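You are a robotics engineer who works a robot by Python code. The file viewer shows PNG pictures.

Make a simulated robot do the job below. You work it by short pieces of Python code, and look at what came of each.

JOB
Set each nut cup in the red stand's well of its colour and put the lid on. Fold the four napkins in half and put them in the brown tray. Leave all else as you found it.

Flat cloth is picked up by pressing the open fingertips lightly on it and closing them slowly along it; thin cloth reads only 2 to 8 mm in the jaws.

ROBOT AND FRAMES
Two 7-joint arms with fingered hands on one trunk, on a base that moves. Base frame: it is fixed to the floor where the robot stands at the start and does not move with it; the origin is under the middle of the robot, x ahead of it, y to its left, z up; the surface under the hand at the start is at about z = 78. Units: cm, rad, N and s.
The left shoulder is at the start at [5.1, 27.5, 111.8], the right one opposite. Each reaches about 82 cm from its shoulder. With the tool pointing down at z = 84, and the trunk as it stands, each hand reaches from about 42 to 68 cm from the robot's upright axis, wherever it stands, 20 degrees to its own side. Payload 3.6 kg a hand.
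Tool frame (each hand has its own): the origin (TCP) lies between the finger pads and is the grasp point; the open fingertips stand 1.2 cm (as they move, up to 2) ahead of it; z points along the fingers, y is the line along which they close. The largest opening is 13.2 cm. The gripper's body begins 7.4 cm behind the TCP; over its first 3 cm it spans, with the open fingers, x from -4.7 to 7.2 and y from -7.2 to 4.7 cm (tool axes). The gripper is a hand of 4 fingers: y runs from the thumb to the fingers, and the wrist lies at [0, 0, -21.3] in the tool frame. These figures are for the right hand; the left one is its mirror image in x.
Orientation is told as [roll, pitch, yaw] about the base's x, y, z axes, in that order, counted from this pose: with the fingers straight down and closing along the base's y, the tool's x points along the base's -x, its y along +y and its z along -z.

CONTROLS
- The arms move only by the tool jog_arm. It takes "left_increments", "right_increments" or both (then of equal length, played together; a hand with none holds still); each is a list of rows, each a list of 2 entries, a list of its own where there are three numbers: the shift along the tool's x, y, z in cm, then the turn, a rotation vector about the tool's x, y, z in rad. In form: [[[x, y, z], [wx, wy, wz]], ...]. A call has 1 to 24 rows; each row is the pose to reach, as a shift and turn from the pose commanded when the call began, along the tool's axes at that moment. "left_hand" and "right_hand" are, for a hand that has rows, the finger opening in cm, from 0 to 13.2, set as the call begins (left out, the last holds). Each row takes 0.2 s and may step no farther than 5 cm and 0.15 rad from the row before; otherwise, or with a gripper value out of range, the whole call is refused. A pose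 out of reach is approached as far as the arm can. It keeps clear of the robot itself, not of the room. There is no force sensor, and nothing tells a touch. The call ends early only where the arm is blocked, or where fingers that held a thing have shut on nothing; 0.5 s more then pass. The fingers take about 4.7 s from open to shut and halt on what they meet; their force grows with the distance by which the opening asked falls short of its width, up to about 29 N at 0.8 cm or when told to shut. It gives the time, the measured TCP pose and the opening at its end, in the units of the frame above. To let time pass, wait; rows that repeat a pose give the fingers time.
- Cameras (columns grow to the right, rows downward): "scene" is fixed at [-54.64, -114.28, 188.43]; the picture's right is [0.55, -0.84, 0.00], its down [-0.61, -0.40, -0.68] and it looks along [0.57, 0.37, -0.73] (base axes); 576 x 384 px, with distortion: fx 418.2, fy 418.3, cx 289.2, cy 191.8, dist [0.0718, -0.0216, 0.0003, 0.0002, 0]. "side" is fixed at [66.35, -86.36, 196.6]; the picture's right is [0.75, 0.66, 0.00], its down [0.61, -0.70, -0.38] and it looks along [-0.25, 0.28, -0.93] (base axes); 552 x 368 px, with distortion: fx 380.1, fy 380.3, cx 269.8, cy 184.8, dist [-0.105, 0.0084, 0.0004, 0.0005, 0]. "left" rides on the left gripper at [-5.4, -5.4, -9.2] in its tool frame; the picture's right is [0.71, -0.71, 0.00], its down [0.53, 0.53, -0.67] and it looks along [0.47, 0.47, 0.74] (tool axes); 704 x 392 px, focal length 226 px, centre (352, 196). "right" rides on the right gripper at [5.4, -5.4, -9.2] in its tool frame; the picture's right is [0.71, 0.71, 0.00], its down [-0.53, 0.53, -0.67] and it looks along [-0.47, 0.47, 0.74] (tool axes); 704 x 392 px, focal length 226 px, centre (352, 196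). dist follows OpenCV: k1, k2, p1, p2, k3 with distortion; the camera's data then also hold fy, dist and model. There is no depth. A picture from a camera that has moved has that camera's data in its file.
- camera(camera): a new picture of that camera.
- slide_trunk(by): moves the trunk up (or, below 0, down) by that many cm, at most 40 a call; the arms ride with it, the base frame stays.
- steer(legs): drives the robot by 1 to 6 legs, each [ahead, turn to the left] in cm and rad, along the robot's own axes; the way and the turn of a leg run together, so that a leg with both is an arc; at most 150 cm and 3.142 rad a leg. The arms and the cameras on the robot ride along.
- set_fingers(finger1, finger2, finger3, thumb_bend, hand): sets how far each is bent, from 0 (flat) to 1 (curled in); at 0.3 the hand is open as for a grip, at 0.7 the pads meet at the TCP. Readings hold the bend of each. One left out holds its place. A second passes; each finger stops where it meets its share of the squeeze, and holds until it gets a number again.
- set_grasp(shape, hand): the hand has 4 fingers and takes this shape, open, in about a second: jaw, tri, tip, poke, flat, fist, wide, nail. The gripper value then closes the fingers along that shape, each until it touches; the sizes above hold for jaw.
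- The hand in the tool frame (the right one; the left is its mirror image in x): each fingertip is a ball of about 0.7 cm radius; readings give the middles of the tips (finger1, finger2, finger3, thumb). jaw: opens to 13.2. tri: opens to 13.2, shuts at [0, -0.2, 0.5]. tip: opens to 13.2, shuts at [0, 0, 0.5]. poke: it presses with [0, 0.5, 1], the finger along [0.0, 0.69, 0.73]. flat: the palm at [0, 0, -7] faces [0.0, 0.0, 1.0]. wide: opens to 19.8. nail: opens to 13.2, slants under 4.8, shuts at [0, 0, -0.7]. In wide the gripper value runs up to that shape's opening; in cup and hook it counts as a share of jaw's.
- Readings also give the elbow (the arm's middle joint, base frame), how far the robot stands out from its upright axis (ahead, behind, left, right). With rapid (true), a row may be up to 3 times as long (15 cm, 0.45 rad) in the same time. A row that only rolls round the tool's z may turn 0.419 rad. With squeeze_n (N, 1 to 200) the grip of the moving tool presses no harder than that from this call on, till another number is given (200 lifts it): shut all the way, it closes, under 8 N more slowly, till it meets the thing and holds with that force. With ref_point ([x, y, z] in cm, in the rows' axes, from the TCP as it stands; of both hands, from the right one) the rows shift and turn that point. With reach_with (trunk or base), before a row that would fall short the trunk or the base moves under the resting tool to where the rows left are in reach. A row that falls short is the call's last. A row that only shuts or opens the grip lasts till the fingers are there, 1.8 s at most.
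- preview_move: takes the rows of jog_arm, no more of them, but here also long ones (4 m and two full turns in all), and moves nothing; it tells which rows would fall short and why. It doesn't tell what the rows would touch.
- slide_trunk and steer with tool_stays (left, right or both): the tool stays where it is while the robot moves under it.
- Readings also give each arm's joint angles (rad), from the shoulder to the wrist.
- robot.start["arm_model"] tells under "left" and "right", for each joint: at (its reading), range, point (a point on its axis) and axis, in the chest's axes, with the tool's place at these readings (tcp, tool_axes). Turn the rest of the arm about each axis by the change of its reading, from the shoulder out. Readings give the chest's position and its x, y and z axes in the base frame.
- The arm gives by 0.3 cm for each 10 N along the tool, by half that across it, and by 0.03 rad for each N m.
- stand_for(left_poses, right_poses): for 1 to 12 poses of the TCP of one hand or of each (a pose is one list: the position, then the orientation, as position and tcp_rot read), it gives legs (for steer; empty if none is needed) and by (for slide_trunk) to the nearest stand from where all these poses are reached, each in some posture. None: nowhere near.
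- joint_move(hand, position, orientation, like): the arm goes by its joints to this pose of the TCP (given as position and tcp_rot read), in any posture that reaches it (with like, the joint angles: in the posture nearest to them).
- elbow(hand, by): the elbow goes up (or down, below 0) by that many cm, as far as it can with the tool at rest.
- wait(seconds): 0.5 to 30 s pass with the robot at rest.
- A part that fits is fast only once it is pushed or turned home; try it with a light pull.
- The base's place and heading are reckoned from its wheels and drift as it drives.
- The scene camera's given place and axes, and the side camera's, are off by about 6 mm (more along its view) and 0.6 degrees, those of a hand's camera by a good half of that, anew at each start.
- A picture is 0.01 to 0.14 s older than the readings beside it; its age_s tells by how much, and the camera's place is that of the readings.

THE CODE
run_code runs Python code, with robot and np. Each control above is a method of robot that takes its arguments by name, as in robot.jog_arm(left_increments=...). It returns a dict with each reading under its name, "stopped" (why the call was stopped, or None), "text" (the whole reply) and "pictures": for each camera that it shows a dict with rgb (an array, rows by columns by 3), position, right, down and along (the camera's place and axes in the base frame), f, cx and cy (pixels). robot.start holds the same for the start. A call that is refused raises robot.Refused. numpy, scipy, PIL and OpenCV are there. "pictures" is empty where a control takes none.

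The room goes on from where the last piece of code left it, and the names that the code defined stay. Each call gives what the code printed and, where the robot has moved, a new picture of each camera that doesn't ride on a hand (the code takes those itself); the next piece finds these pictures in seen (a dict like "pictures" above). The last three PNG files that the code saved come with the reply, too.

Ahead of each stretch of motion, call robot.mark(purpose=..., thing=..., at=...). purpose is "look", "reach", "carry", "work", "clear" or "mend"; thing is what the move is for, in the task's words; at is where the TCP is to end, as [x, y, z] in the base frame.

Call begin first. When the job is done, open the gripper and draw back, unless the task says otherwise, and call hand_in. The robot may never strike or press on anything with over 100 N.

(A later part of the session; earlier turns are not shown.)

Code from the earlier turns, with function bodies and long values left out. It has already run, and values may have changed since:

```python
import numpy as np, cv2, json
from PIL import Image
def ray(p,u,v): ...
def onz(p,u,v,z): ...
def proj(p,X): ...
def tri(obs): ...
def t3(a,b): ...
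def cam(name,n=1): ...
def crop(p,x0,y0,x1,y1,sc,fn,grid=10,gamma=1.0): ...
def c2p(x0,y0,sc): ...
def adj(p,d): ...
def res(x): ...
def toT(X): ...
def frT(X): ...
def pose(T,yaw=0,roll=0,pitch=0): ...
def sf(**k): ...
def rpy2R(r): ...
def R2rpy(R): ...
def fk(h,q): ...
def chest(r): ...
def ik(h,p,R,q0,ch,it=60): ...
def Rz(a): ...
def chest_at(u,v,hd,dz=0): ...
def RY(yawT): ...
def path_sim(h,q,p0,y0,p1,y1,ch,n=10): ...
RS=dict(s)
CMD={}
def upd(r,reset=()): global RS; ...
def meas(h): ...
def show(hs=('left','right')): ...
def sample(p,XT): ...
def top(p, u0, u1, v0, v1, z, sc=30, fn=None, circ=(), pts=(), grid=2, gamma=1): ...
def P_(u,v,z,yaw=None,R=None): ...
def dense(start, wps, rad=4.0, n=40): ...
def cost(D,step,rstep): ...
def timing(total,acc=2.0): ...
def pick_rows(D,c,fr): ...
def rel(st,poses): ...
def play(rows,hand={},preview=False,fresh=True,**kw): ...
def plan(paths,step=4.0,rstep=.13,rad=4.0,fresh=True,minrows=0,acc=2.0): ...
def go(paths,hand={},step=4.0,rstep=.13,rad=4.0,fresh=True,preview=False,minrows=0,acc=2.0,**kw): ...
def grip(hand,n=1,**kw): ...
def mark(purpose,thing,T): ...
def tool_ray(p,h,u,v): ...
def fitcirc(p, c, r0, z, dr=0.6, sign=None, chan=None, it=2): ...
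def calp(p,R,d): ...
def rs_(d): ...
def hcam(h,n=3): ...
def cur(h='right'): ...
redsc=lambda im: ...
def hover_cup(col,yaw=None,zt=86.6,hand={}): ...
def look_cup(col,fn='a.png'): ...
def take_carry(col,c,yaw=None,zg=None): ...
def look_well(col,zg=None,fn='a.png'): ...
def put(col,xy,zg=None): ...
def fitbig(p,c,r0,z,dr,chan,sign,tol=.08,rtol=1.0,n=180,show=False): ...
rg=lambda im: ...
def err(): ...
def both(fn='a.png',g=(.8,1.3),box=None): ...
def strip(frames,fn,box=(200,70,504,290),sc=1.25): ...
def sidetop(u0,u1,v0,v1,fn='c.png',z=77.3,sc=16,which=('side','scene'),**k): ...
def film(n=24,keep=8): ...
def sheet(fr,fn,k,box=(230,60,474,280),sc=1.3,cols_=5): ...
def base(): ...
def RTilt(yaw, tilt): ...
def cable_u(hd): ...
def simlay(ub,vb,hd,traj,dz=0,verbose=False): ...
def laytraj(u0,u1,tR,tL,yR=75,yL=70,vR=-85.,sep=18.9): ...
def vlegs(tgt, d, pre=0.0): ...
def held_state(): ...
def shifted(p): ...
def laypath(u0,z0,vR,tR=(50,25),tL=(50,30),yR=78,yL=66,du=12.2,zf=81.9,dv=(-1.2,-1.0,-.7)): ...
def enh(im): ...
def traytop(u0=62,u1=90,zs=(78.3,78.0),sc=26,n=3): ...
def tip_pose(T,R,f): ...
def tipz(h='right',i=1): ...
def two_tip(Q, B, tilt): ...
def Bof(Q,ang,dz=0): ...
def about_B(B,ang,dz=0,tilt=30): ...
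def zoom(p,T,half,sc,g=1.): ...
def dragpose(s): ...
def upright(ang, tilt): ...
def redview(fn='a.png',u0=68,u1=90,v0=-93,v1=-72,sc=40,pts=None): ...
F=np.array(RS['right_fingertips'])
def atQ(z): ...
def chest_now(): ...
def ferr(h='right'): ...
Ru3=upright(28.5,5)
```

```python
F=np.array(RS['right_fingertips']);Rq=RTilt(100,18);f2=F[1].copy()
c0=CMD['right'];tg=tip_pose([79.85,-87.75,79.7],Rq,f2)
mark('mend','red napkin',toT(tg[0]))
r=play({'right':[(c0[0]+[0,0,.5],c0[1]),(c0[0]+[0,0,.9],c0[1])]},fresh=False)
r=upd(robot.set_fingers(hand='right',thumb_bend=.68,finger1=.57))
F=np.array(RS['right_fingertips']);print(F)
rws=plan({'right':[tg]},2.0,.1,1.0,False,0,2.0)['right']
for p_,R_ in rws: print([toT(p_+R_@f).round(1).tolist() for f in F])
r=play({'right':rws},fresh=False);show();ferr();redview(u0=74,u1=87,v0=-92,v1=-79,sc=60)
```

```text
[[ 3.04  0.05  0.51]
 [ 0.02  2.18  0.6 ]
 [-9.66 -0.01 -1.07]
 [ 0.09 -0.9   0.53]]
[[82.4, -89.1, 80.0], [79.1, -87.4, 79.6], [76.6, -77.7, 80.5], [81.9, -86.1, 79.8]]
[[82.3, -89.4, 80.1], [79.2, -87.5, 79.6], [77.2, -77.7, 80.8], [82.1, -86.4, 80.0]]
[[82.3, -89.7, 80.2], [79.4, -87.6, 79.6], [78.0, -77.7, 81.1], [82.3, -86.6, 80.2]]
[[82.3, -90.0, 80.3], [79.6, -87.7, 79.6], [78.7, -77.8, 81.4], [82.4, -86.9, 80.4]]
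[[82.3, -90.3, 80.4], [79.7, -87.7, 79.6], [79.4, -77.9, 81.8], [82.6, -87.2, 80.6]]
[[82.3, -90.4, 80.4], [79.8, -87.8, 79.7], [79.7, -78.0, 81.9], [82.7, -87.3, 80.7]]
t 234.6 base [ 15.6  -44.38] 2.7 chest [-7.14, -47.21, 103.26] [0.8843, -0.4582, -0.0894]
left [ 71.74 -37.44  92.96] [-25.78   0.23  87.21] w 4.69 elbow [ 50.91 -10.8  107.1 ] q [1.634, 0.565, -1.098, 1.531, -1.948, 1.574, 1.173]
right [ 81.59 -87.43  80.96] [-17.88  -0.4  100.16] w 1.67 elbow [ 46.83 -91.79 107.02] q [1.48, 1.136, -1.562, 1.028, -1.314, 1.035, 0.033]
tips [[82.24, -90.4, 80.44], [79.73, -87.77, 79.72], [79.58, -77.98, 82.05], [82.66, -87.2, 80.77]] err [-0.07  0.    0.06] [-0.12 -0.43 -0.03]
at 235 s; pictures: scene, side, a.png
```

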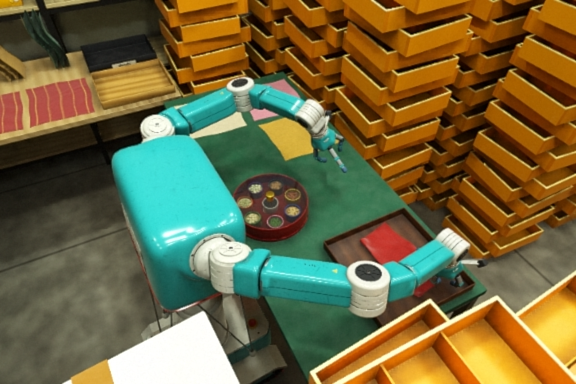

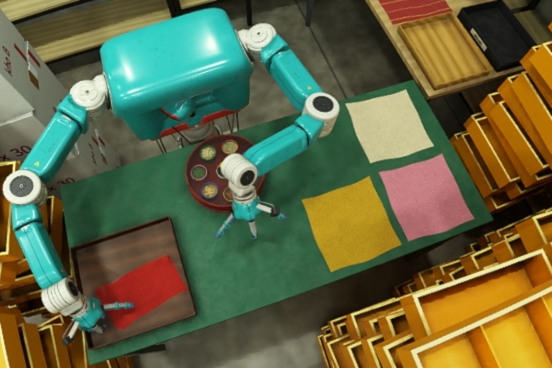

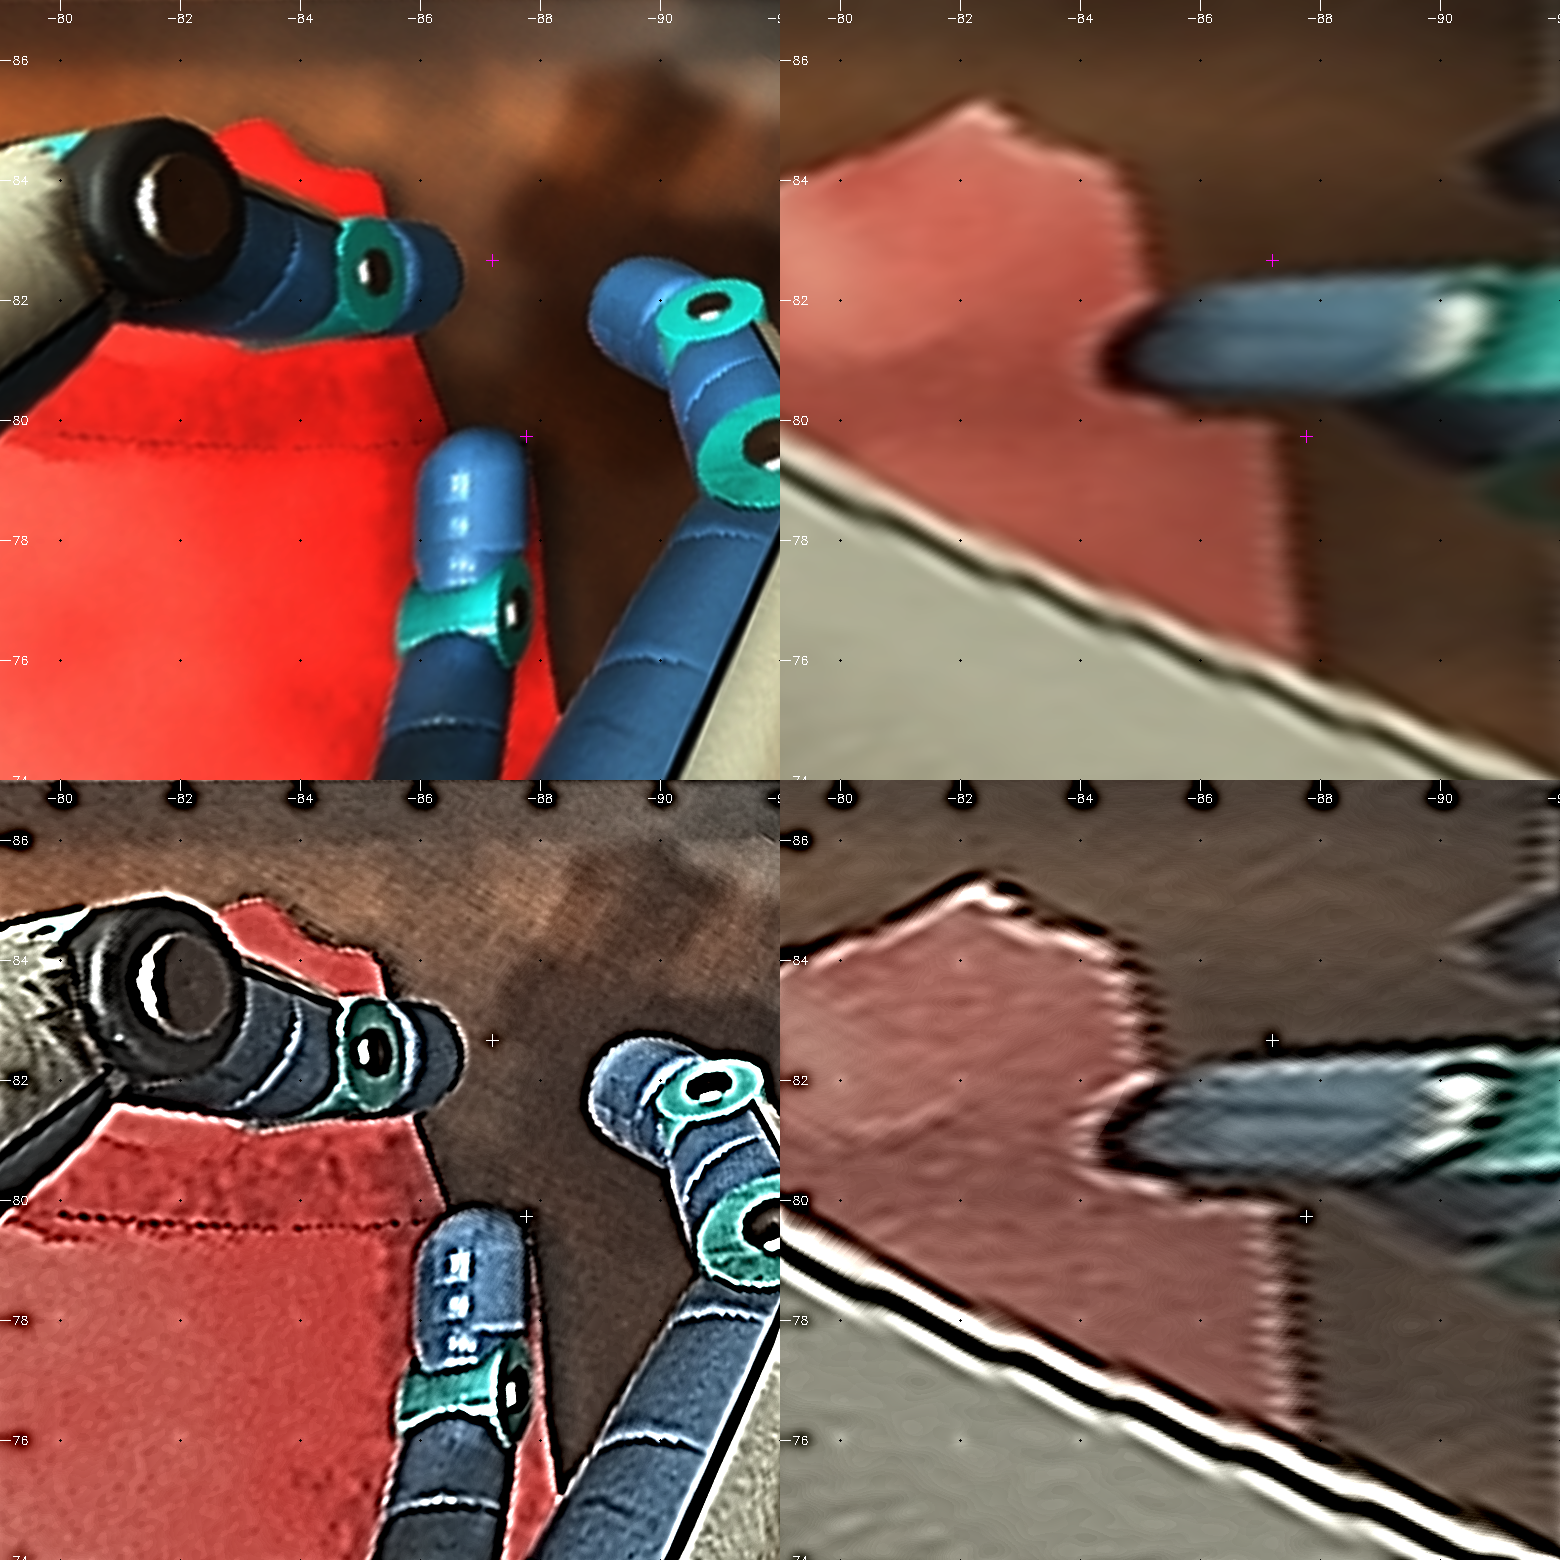

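```python
pr=hcam('right',5);m=meas('right');tipw=m[0]+m[1]@F[1];x,y=proj(pr,tipw)[0];rad=.7*pr['f']/((tipw-pr['position'])@pr['along']);print(toT(pr['position']),x,y,rad)
x0,y0=int(x)-40,int(y)-40;im=cv2.resize((255*(pr['rgb'][y0:y0+80,x0:x0+80]/255.)**1.0).astype(np.uint8),None,fx=12,fy=12,interpolation=cv2.INTER_CUBIC)
cv2.circle(im,(int((x-x0+.5)*12),int((y-y0+.5)*12)),int(rad*12),(255,255,0),1)
for T in([79.8,-87.7,78.25],[78.8,-87.85,78.25],[77.8,-88.,78.25],[76.8,-88.15,78.25],[79.7,-86.7,78.25],[79.6,-85.7,78.25]):
    a,b=proj(pr,frT(T))[0];cv2.drawMarker(im,(int((a-x0+.5)*12),int((b-y0+.5)*12)),(0,255,0),0,14)
Image.fromarray(im).save('a.png')
```

```text
[ 85.   -92.65  91.46] 376.39470857598616 203.54904969505037 11.578785171151027
at 235 s; pictures: a.png
```

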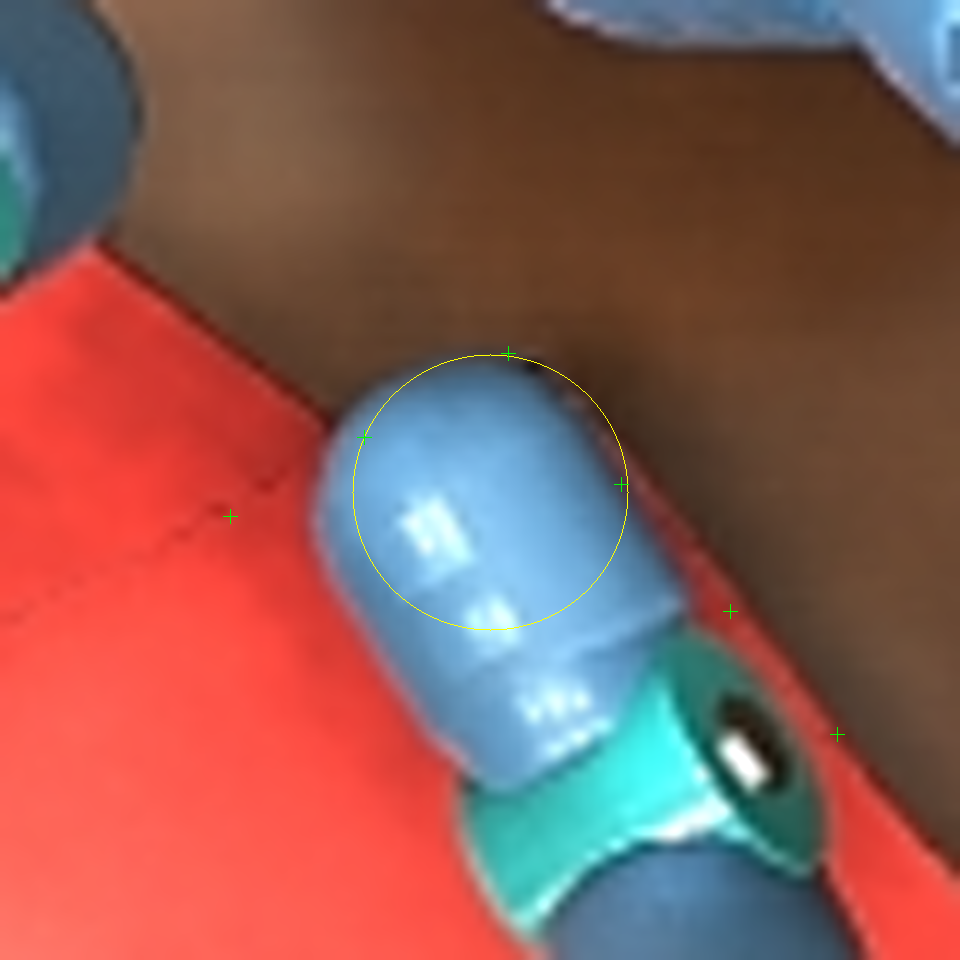

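```python
f2=F[1].copy()
mark('mend','red napkin',toT(tip_pose([81.4,-87.85,78.62],Rq,f2)[0]))
r=play({'right':[tip_pose([79.86,-88.0,z],Rq,f2) for z in(79.4,78.95,78.7,78.62)]},fresh=False);ferr()
r=play({'right':[tip_pose([79.86+d,-88.0+.1*d,78.62],Rq,f2) for d in(.2,.6,1.,1.35,1.55)]},fresh=False);ferr()
redview(u0=68,u1=88)
```

```text
tips [[82.34, -90.56, 79.32], [79.84, -87.94, 78.6], [79.66, -78.15, 80.91], [82.76, -87.35, 79.65]] err [-0.02  0.06 -0.02] [-0.18 -0.36 -0.17]
tips [[83.88, -90.39, 79.34], [81.37, -87.77, 78.61], [81.19, -77.98, 80.9], [84.29, -87.19, 79.65]] err [-0.04  0.08 -0.01] [-0.18 -0.25 -0.21]
at 237 s; pictures: scene, side, a.png
```

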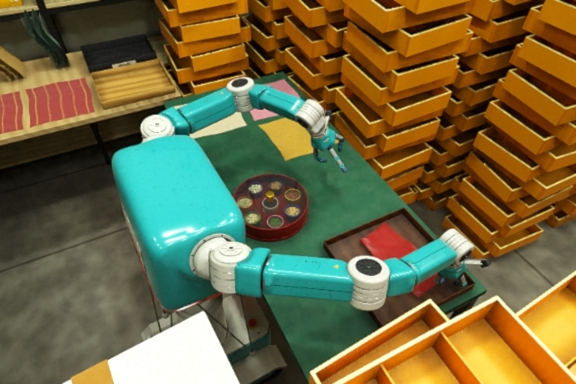

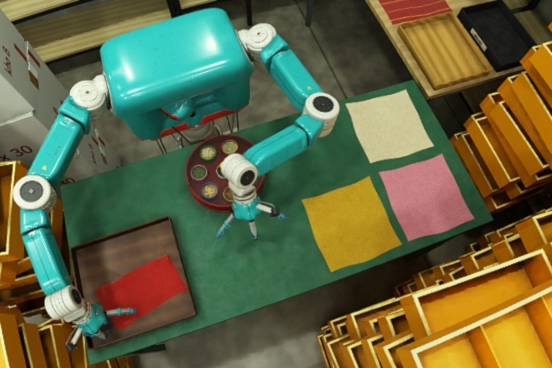

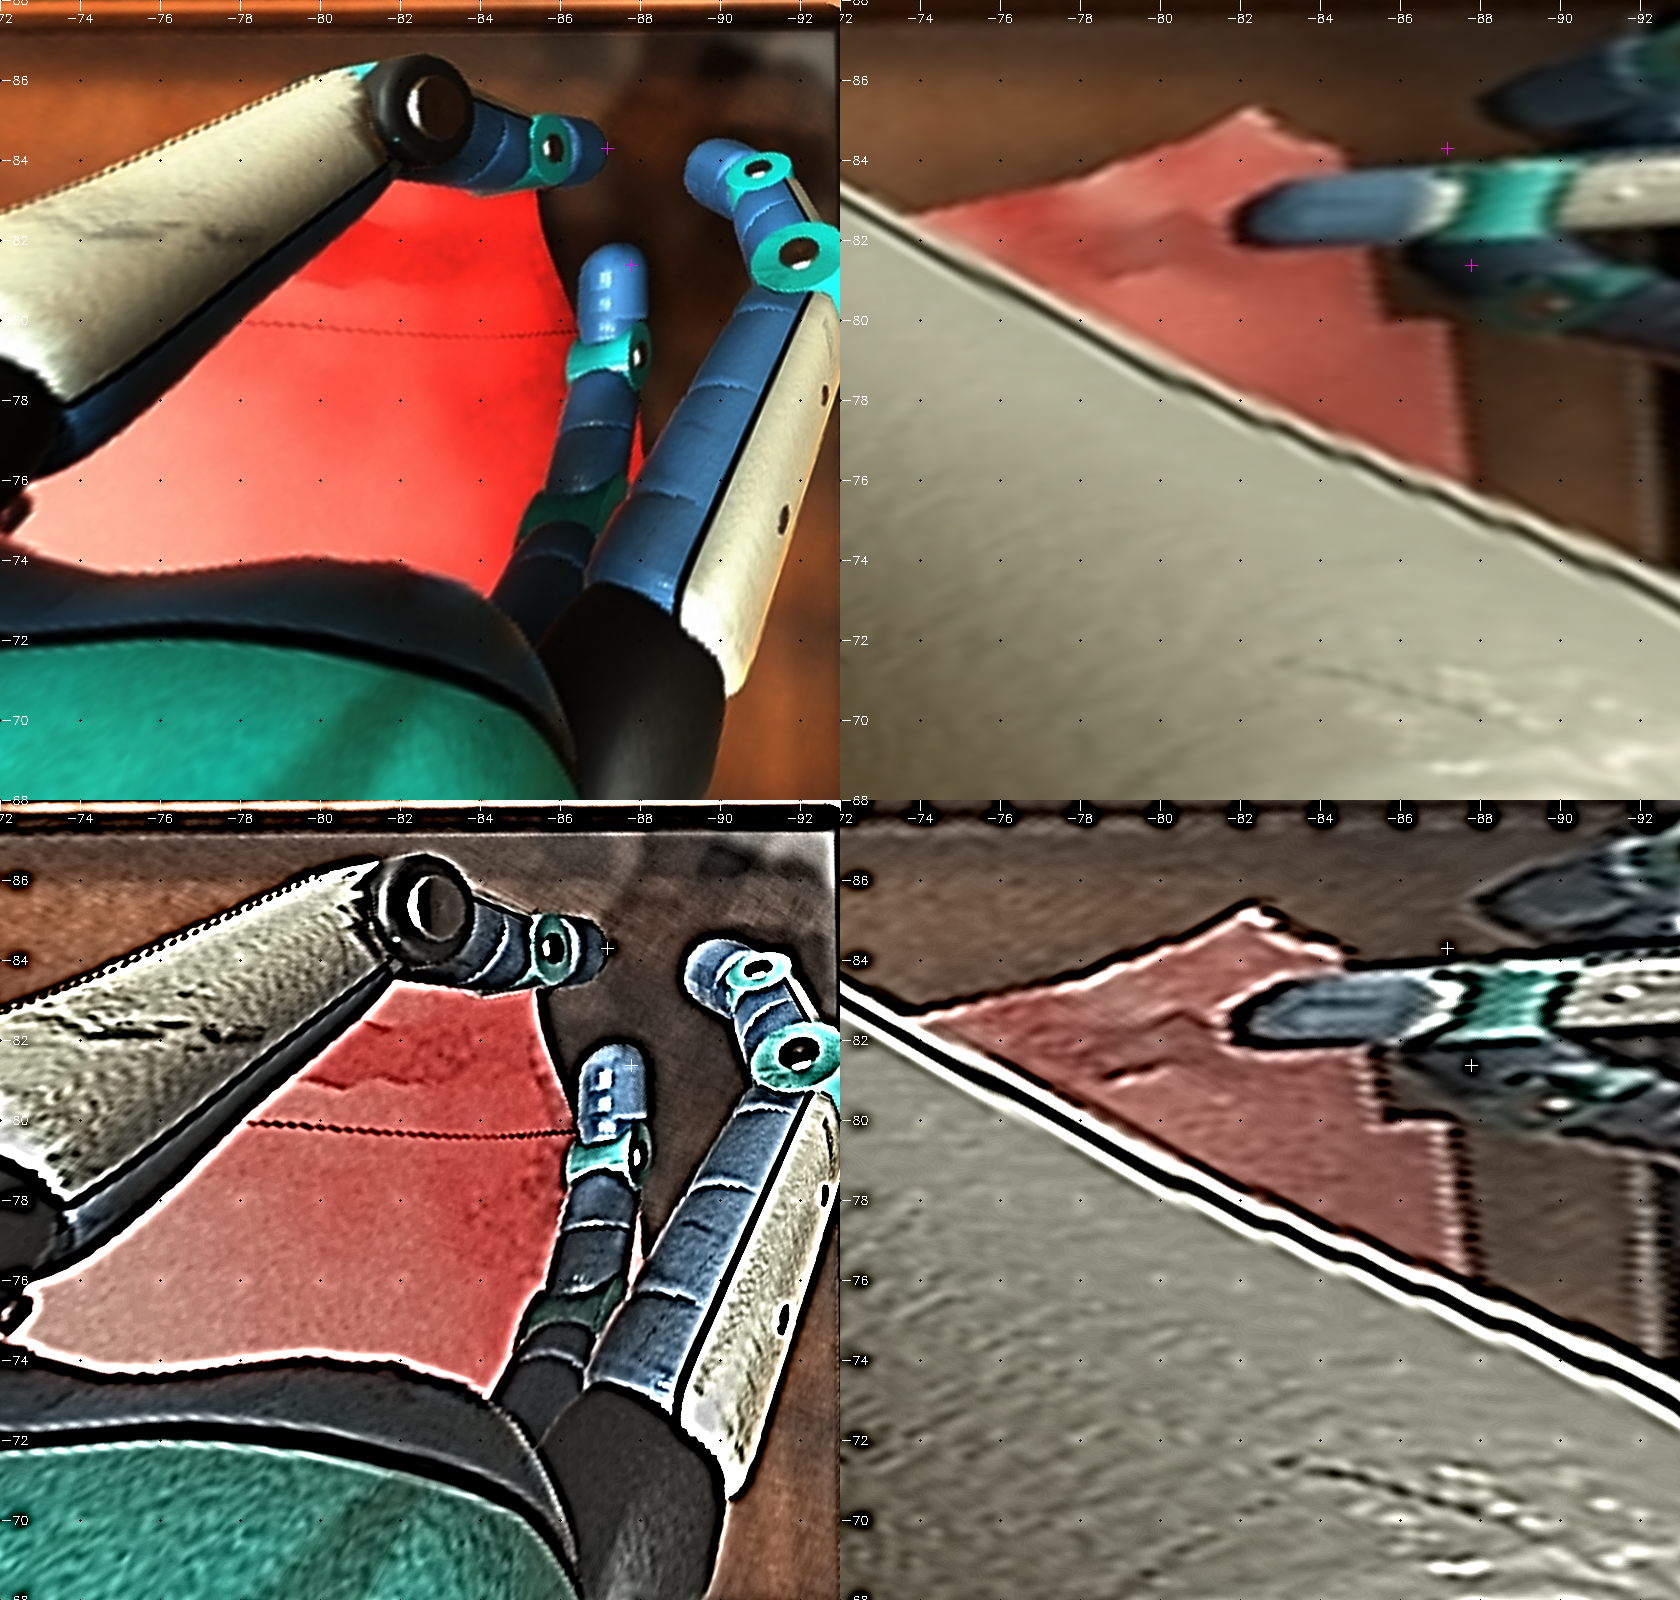

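```python
r=play({'right':[tip_pose(T,Rq,f2) for T in([81.1,-87.85,78.9],[80.3,-87.9,79.05],[79.8,-87.97,78.9],[79.76,-87.98,78.5],[79.76,-87.98,78.28])]},fresh=False);ferr()
redview(u0=74,u1=87,v0=-92,v1=-79,sc=60)
```

```text
tips [[82.19, -90.53, 79.17], [79.88, -87.91, 78.61], [79.53, -78.11, 80.76], [82.61, -87.33, 79.5]] err [-0.07  0.07  0.17] [-0.18 -0.32 -0.07]
at 239 s; pictures: scene, side, a.png
```

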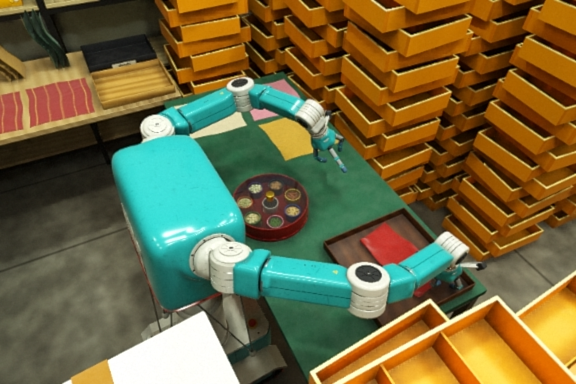

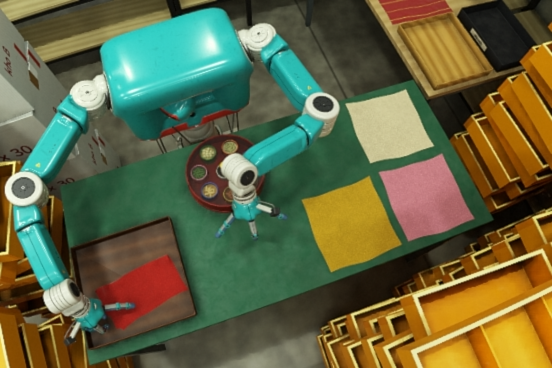

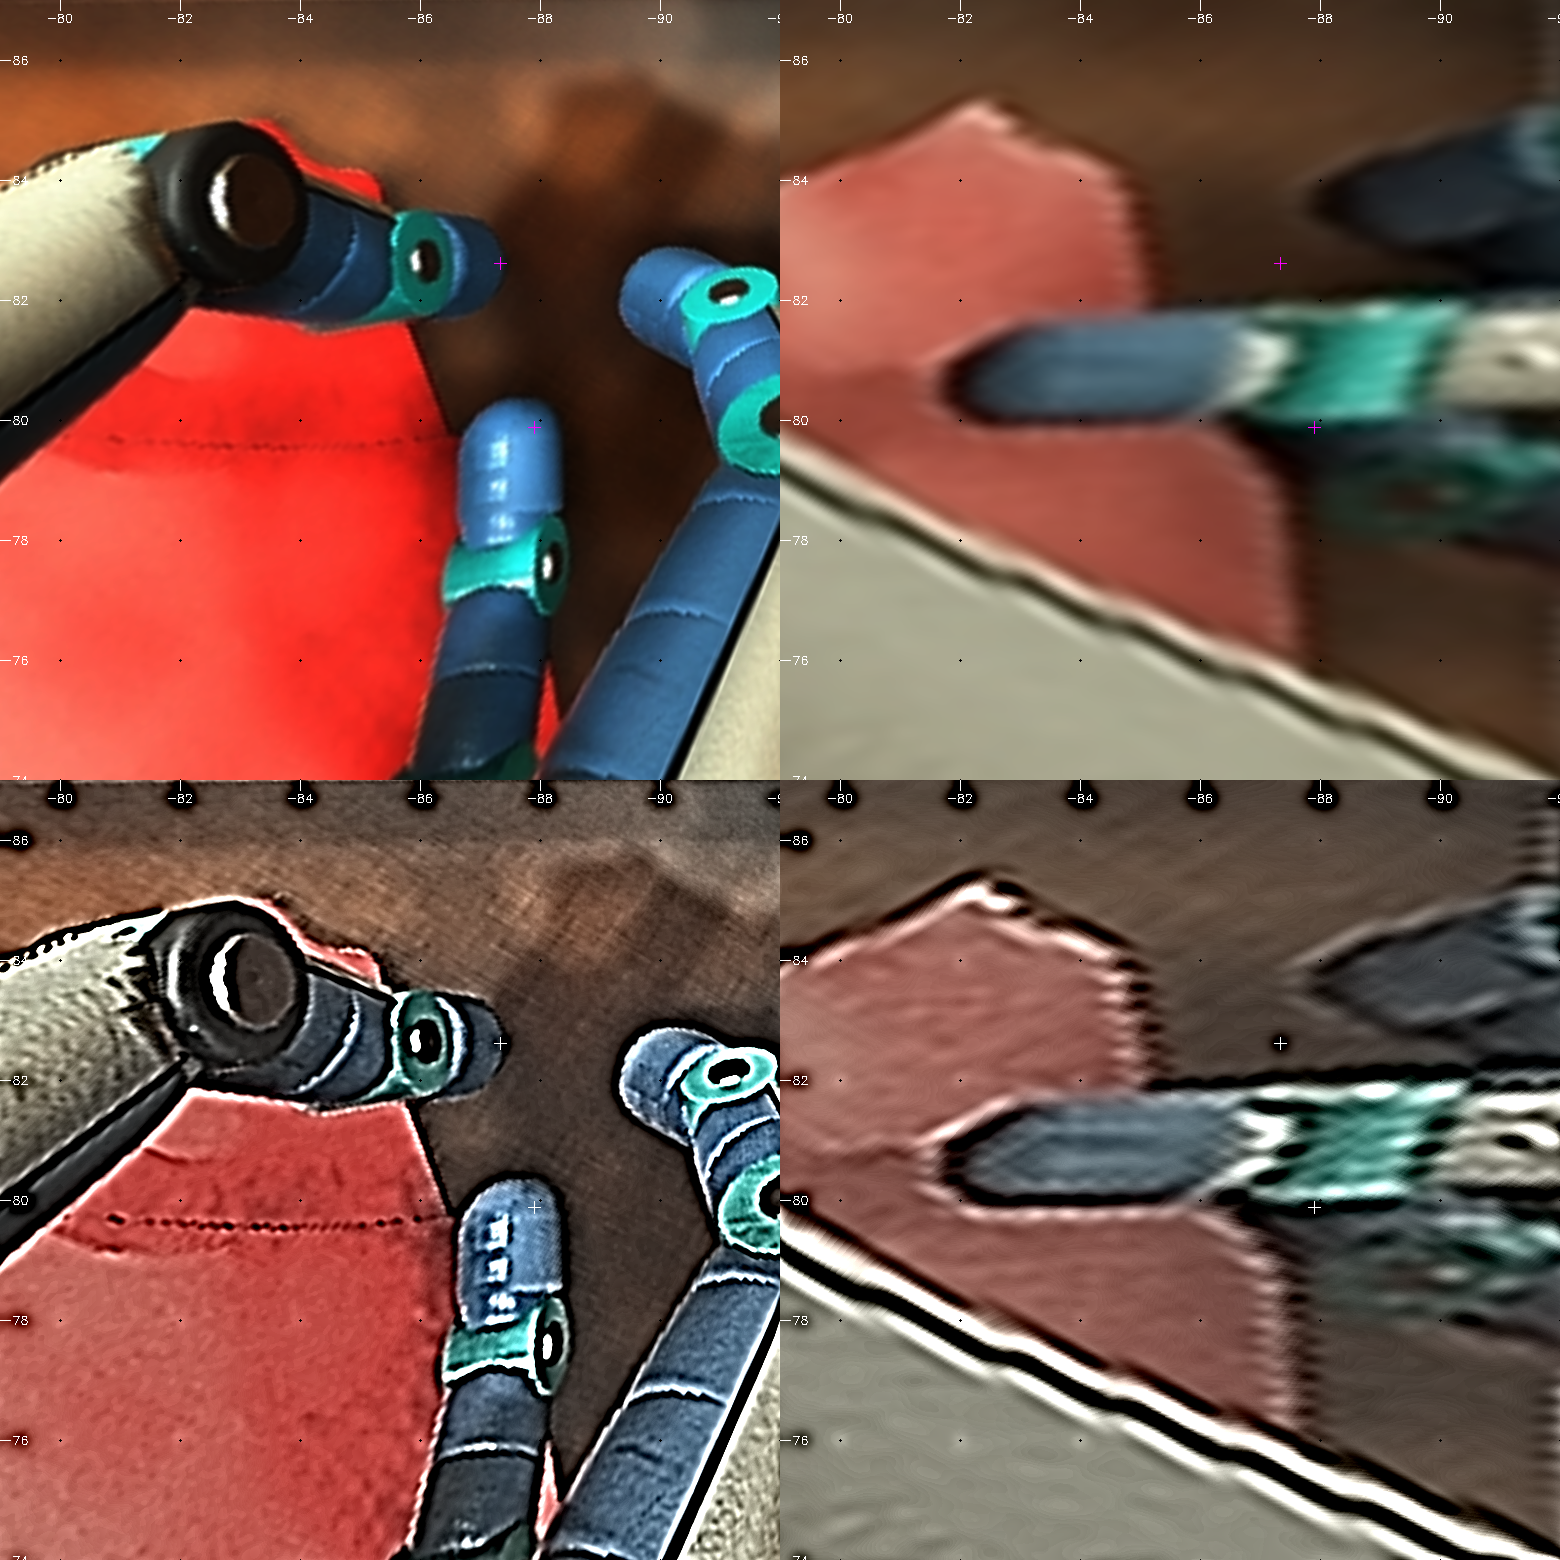

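```python
r=play({'right':[tip_pose([79.76+d,-87.98+.1*d,78.28],Rq,f2) for d in(.2,.6,1.,1.4,1.65)]},fresh=False);ferr()
redview(u0=68,u1=88)
```

```text
tips [[83.8, -90.4, 79.25], [81.36, -87.78, 78.65], [81.12, -77.98, 80.81], [84.22, -87.2, 79.56]] err [-0.11  0.04  0.24] [-0.3  -0.25 -0.21]
at 240 s; pictures: scene, side, a.png
```

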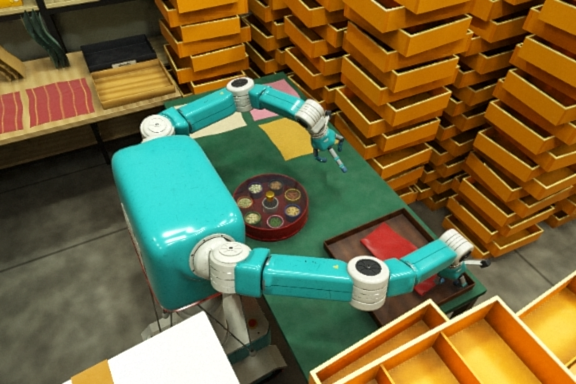

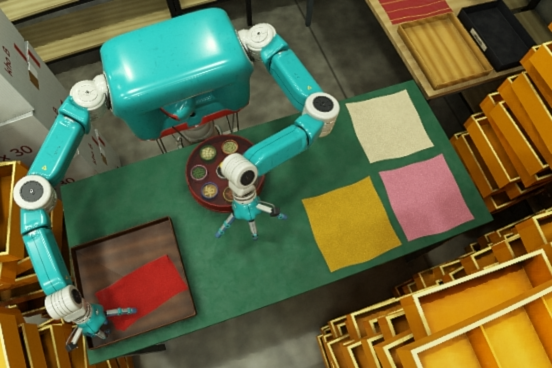

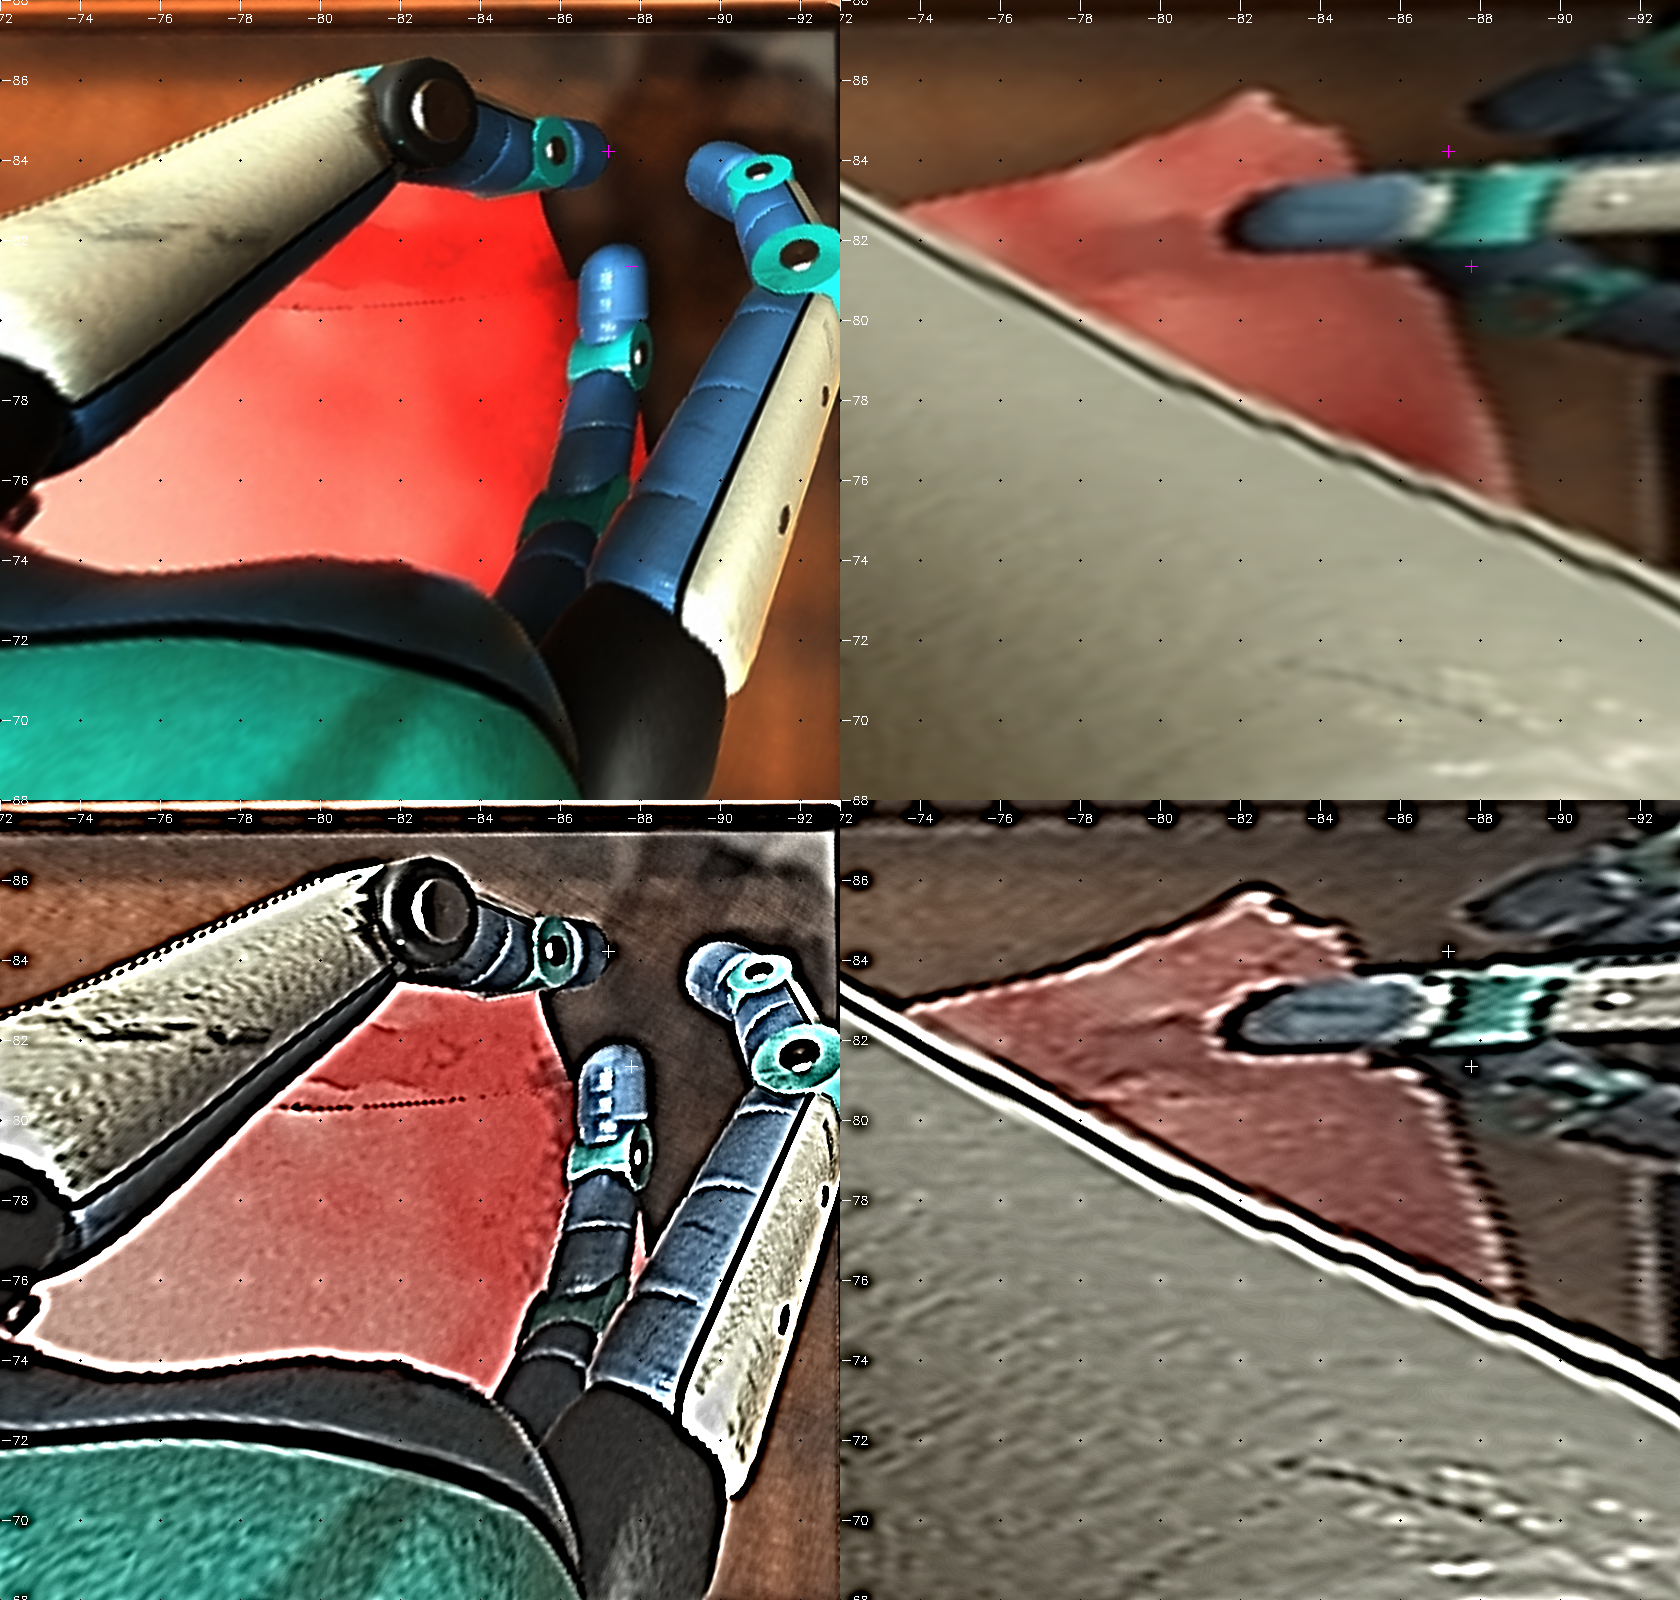

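```python
T0=np.array([81.41,-87.815,78.28])
rws=[tip_pose(T0,RTilt(100-10*s,18+10*s),f2) for s in(.15,.5,.85,1)]
r=play({'right':rws},fresh=False);Rq=RTilt(90,28);ferr();show()
r=upd(robot.set_fingers(hand='right',thumb_bend=.25));ferr()
mark('mend','red napkin',toT(tip_pose(T0+[2.2,.5,0],Rq,f2)[0]))
r=play({'right':[tip_pose(T0+[d,.22*d,0],Rq,f2) for d in(.2,.6,1.,1.4,1.8,2.1,2.2)]},fresh=False);ferr()
redview(u0=68,u1=88)
```

```text
tips [[83.13, -90.71, 79.42], [81.32, -87.65, 78.65], [82.4, -78.02, 80.88], [84.03, -87.63, 79.89]] err [-0.13  0.12  0.07] [-0.33 -0.24 -0.09]
t 241.3 base [ 15.6  -44.38] 2.7 chest [-7.14, -47.19, 103.26] [0.8843, -0.4582, -0.0892]
left [ 71.74 -37.42  92.95] [-25.78   0.23  87.21] w 4.69 elbow [ 50.91 -10.8  107.1 ] q [1.634, 0.565, -1.098, 1.531, -1.948, 1.574, 1.173]
right [ 82.92 -87.68  79.9 ] [-27.67  -0.17  90.19] w 1.67 elbow [ 45.62 -93.17 107.08] q [1.463, 1.19, -1.614, 1.187, -1.497, 0.801, 0.389]
tips [[83.03, -90.73, 79.38], [81.32, -87.71, 78.63], [82.31, -78.04, 80.84], [86.89, -87.69, 80.8]] err [-0.22  0.1   0.03] [-0.38 -0.24 -0.09]
tips [[85.37, -90.32, 79.47], [83.59, -87.29, 78.65], [84.64, -77.63, 80.92], [92.45, -87.31, 83.55]] err [-0.08  0.03  0.12] [-0.21 -0.22 -0.17]
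at 244 s; pictures: scene, side, a.png
```

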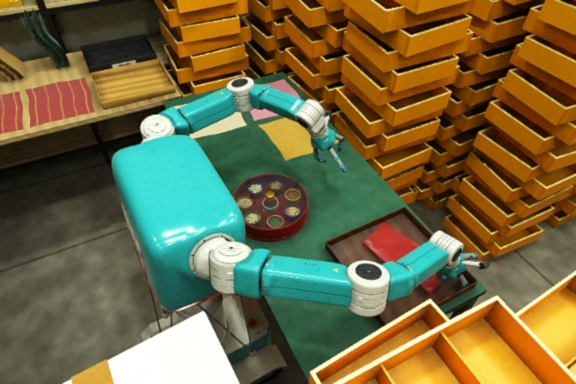

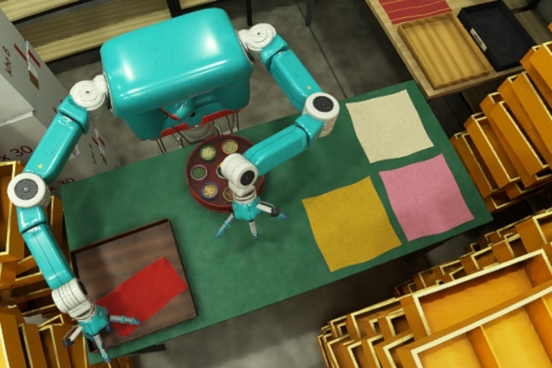

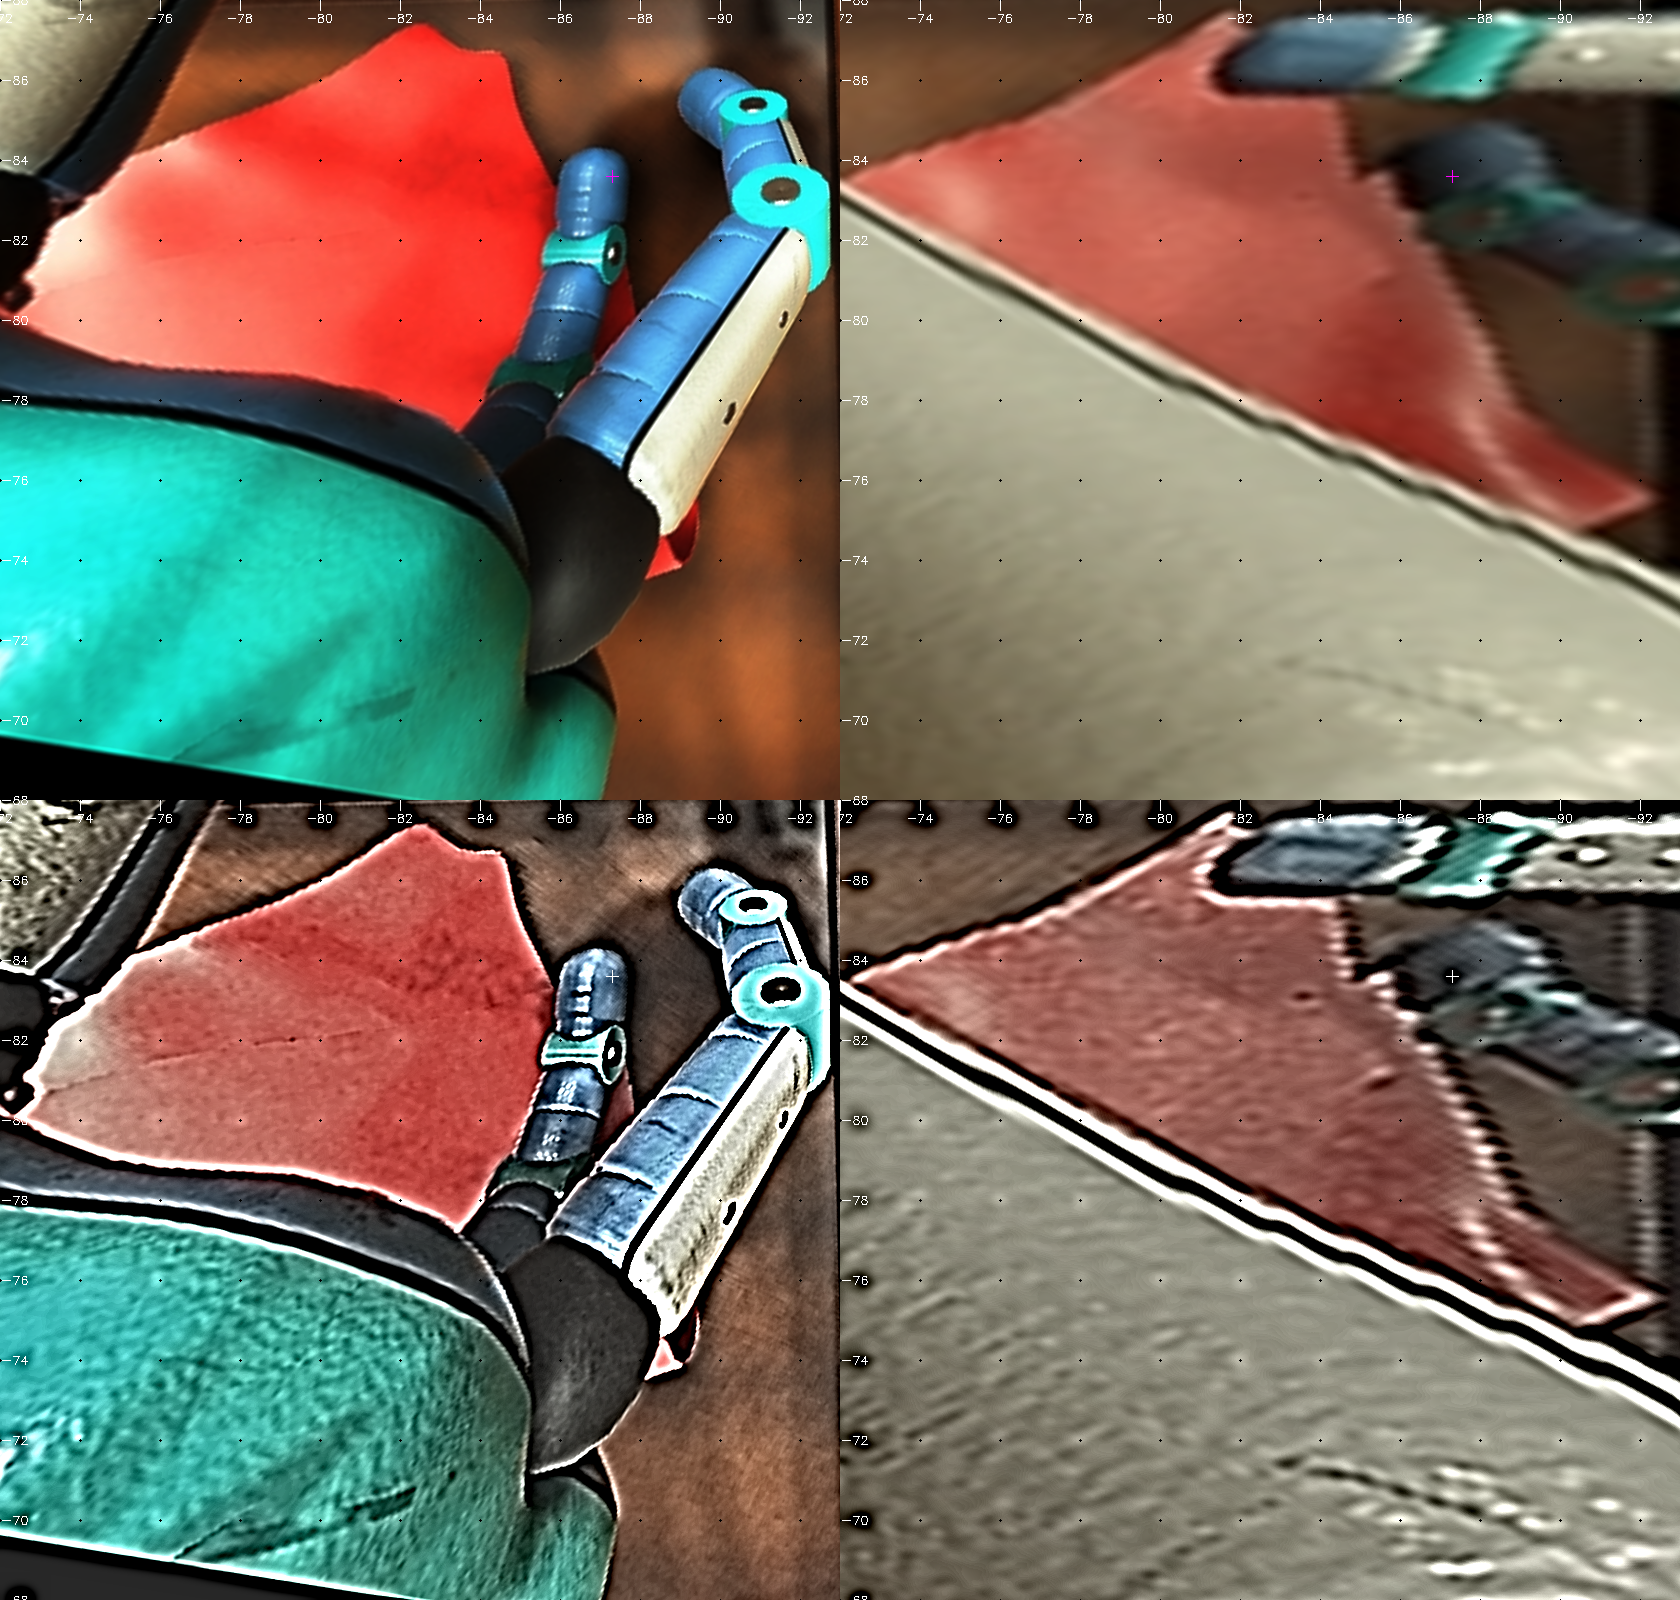

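```python
T1=T0+[2.2,.484,0]
mark('mend','red napkin',toT(tip_pose(T1+[-5,-.8,0],Rq,f2)[0]))
r=play({'right':[tip_pose(T1+[-d,-.16*d,-.04],Rq,f2) for d in(.2,.8,1.6,2.5,3.4,4.2,4.8,5.)]},fresh=False);ferr();show()
redview(u0=66,u1=90,v0=-93,v1=-66,sc=32);sidetop(52,92,-96,-58,z=80.3,sc=20)
```

```text
tips [[80.37, -91.09, 79.36], [78.63, -88.11, 78.56], [79.64, -78.4, 80.85], [87.28, -88.05, 83.35]] err [-0.09  0.05  0.06] [-0.21 -0.34 -0.04]
t 246.3 base [ 15.6  -44.38] 2.7 chest [-7.13, -47.19, 103.26] [0.8843, -0.4582, -0.0893]
left [ 71.74 -37.42  92.95] [-25.78   0.23  87.21] w 4.69 elbow [ 50.91 -10.8  107.1 ] q [1.634, 0.565, -1.098, 1.531, -1.948, 1.574, 1.173]
right [ 80.17 -88.06  79.85] [-27.79  -0.29  90.19] w 7.07 elbow [ 43.51 -95.08 107.9 ] q [1.457, 1.288, -1.625, 1.347, -1.562, 0.778, 0.478]
at 246 s; pictures: scene, side, a.png, c.png
```

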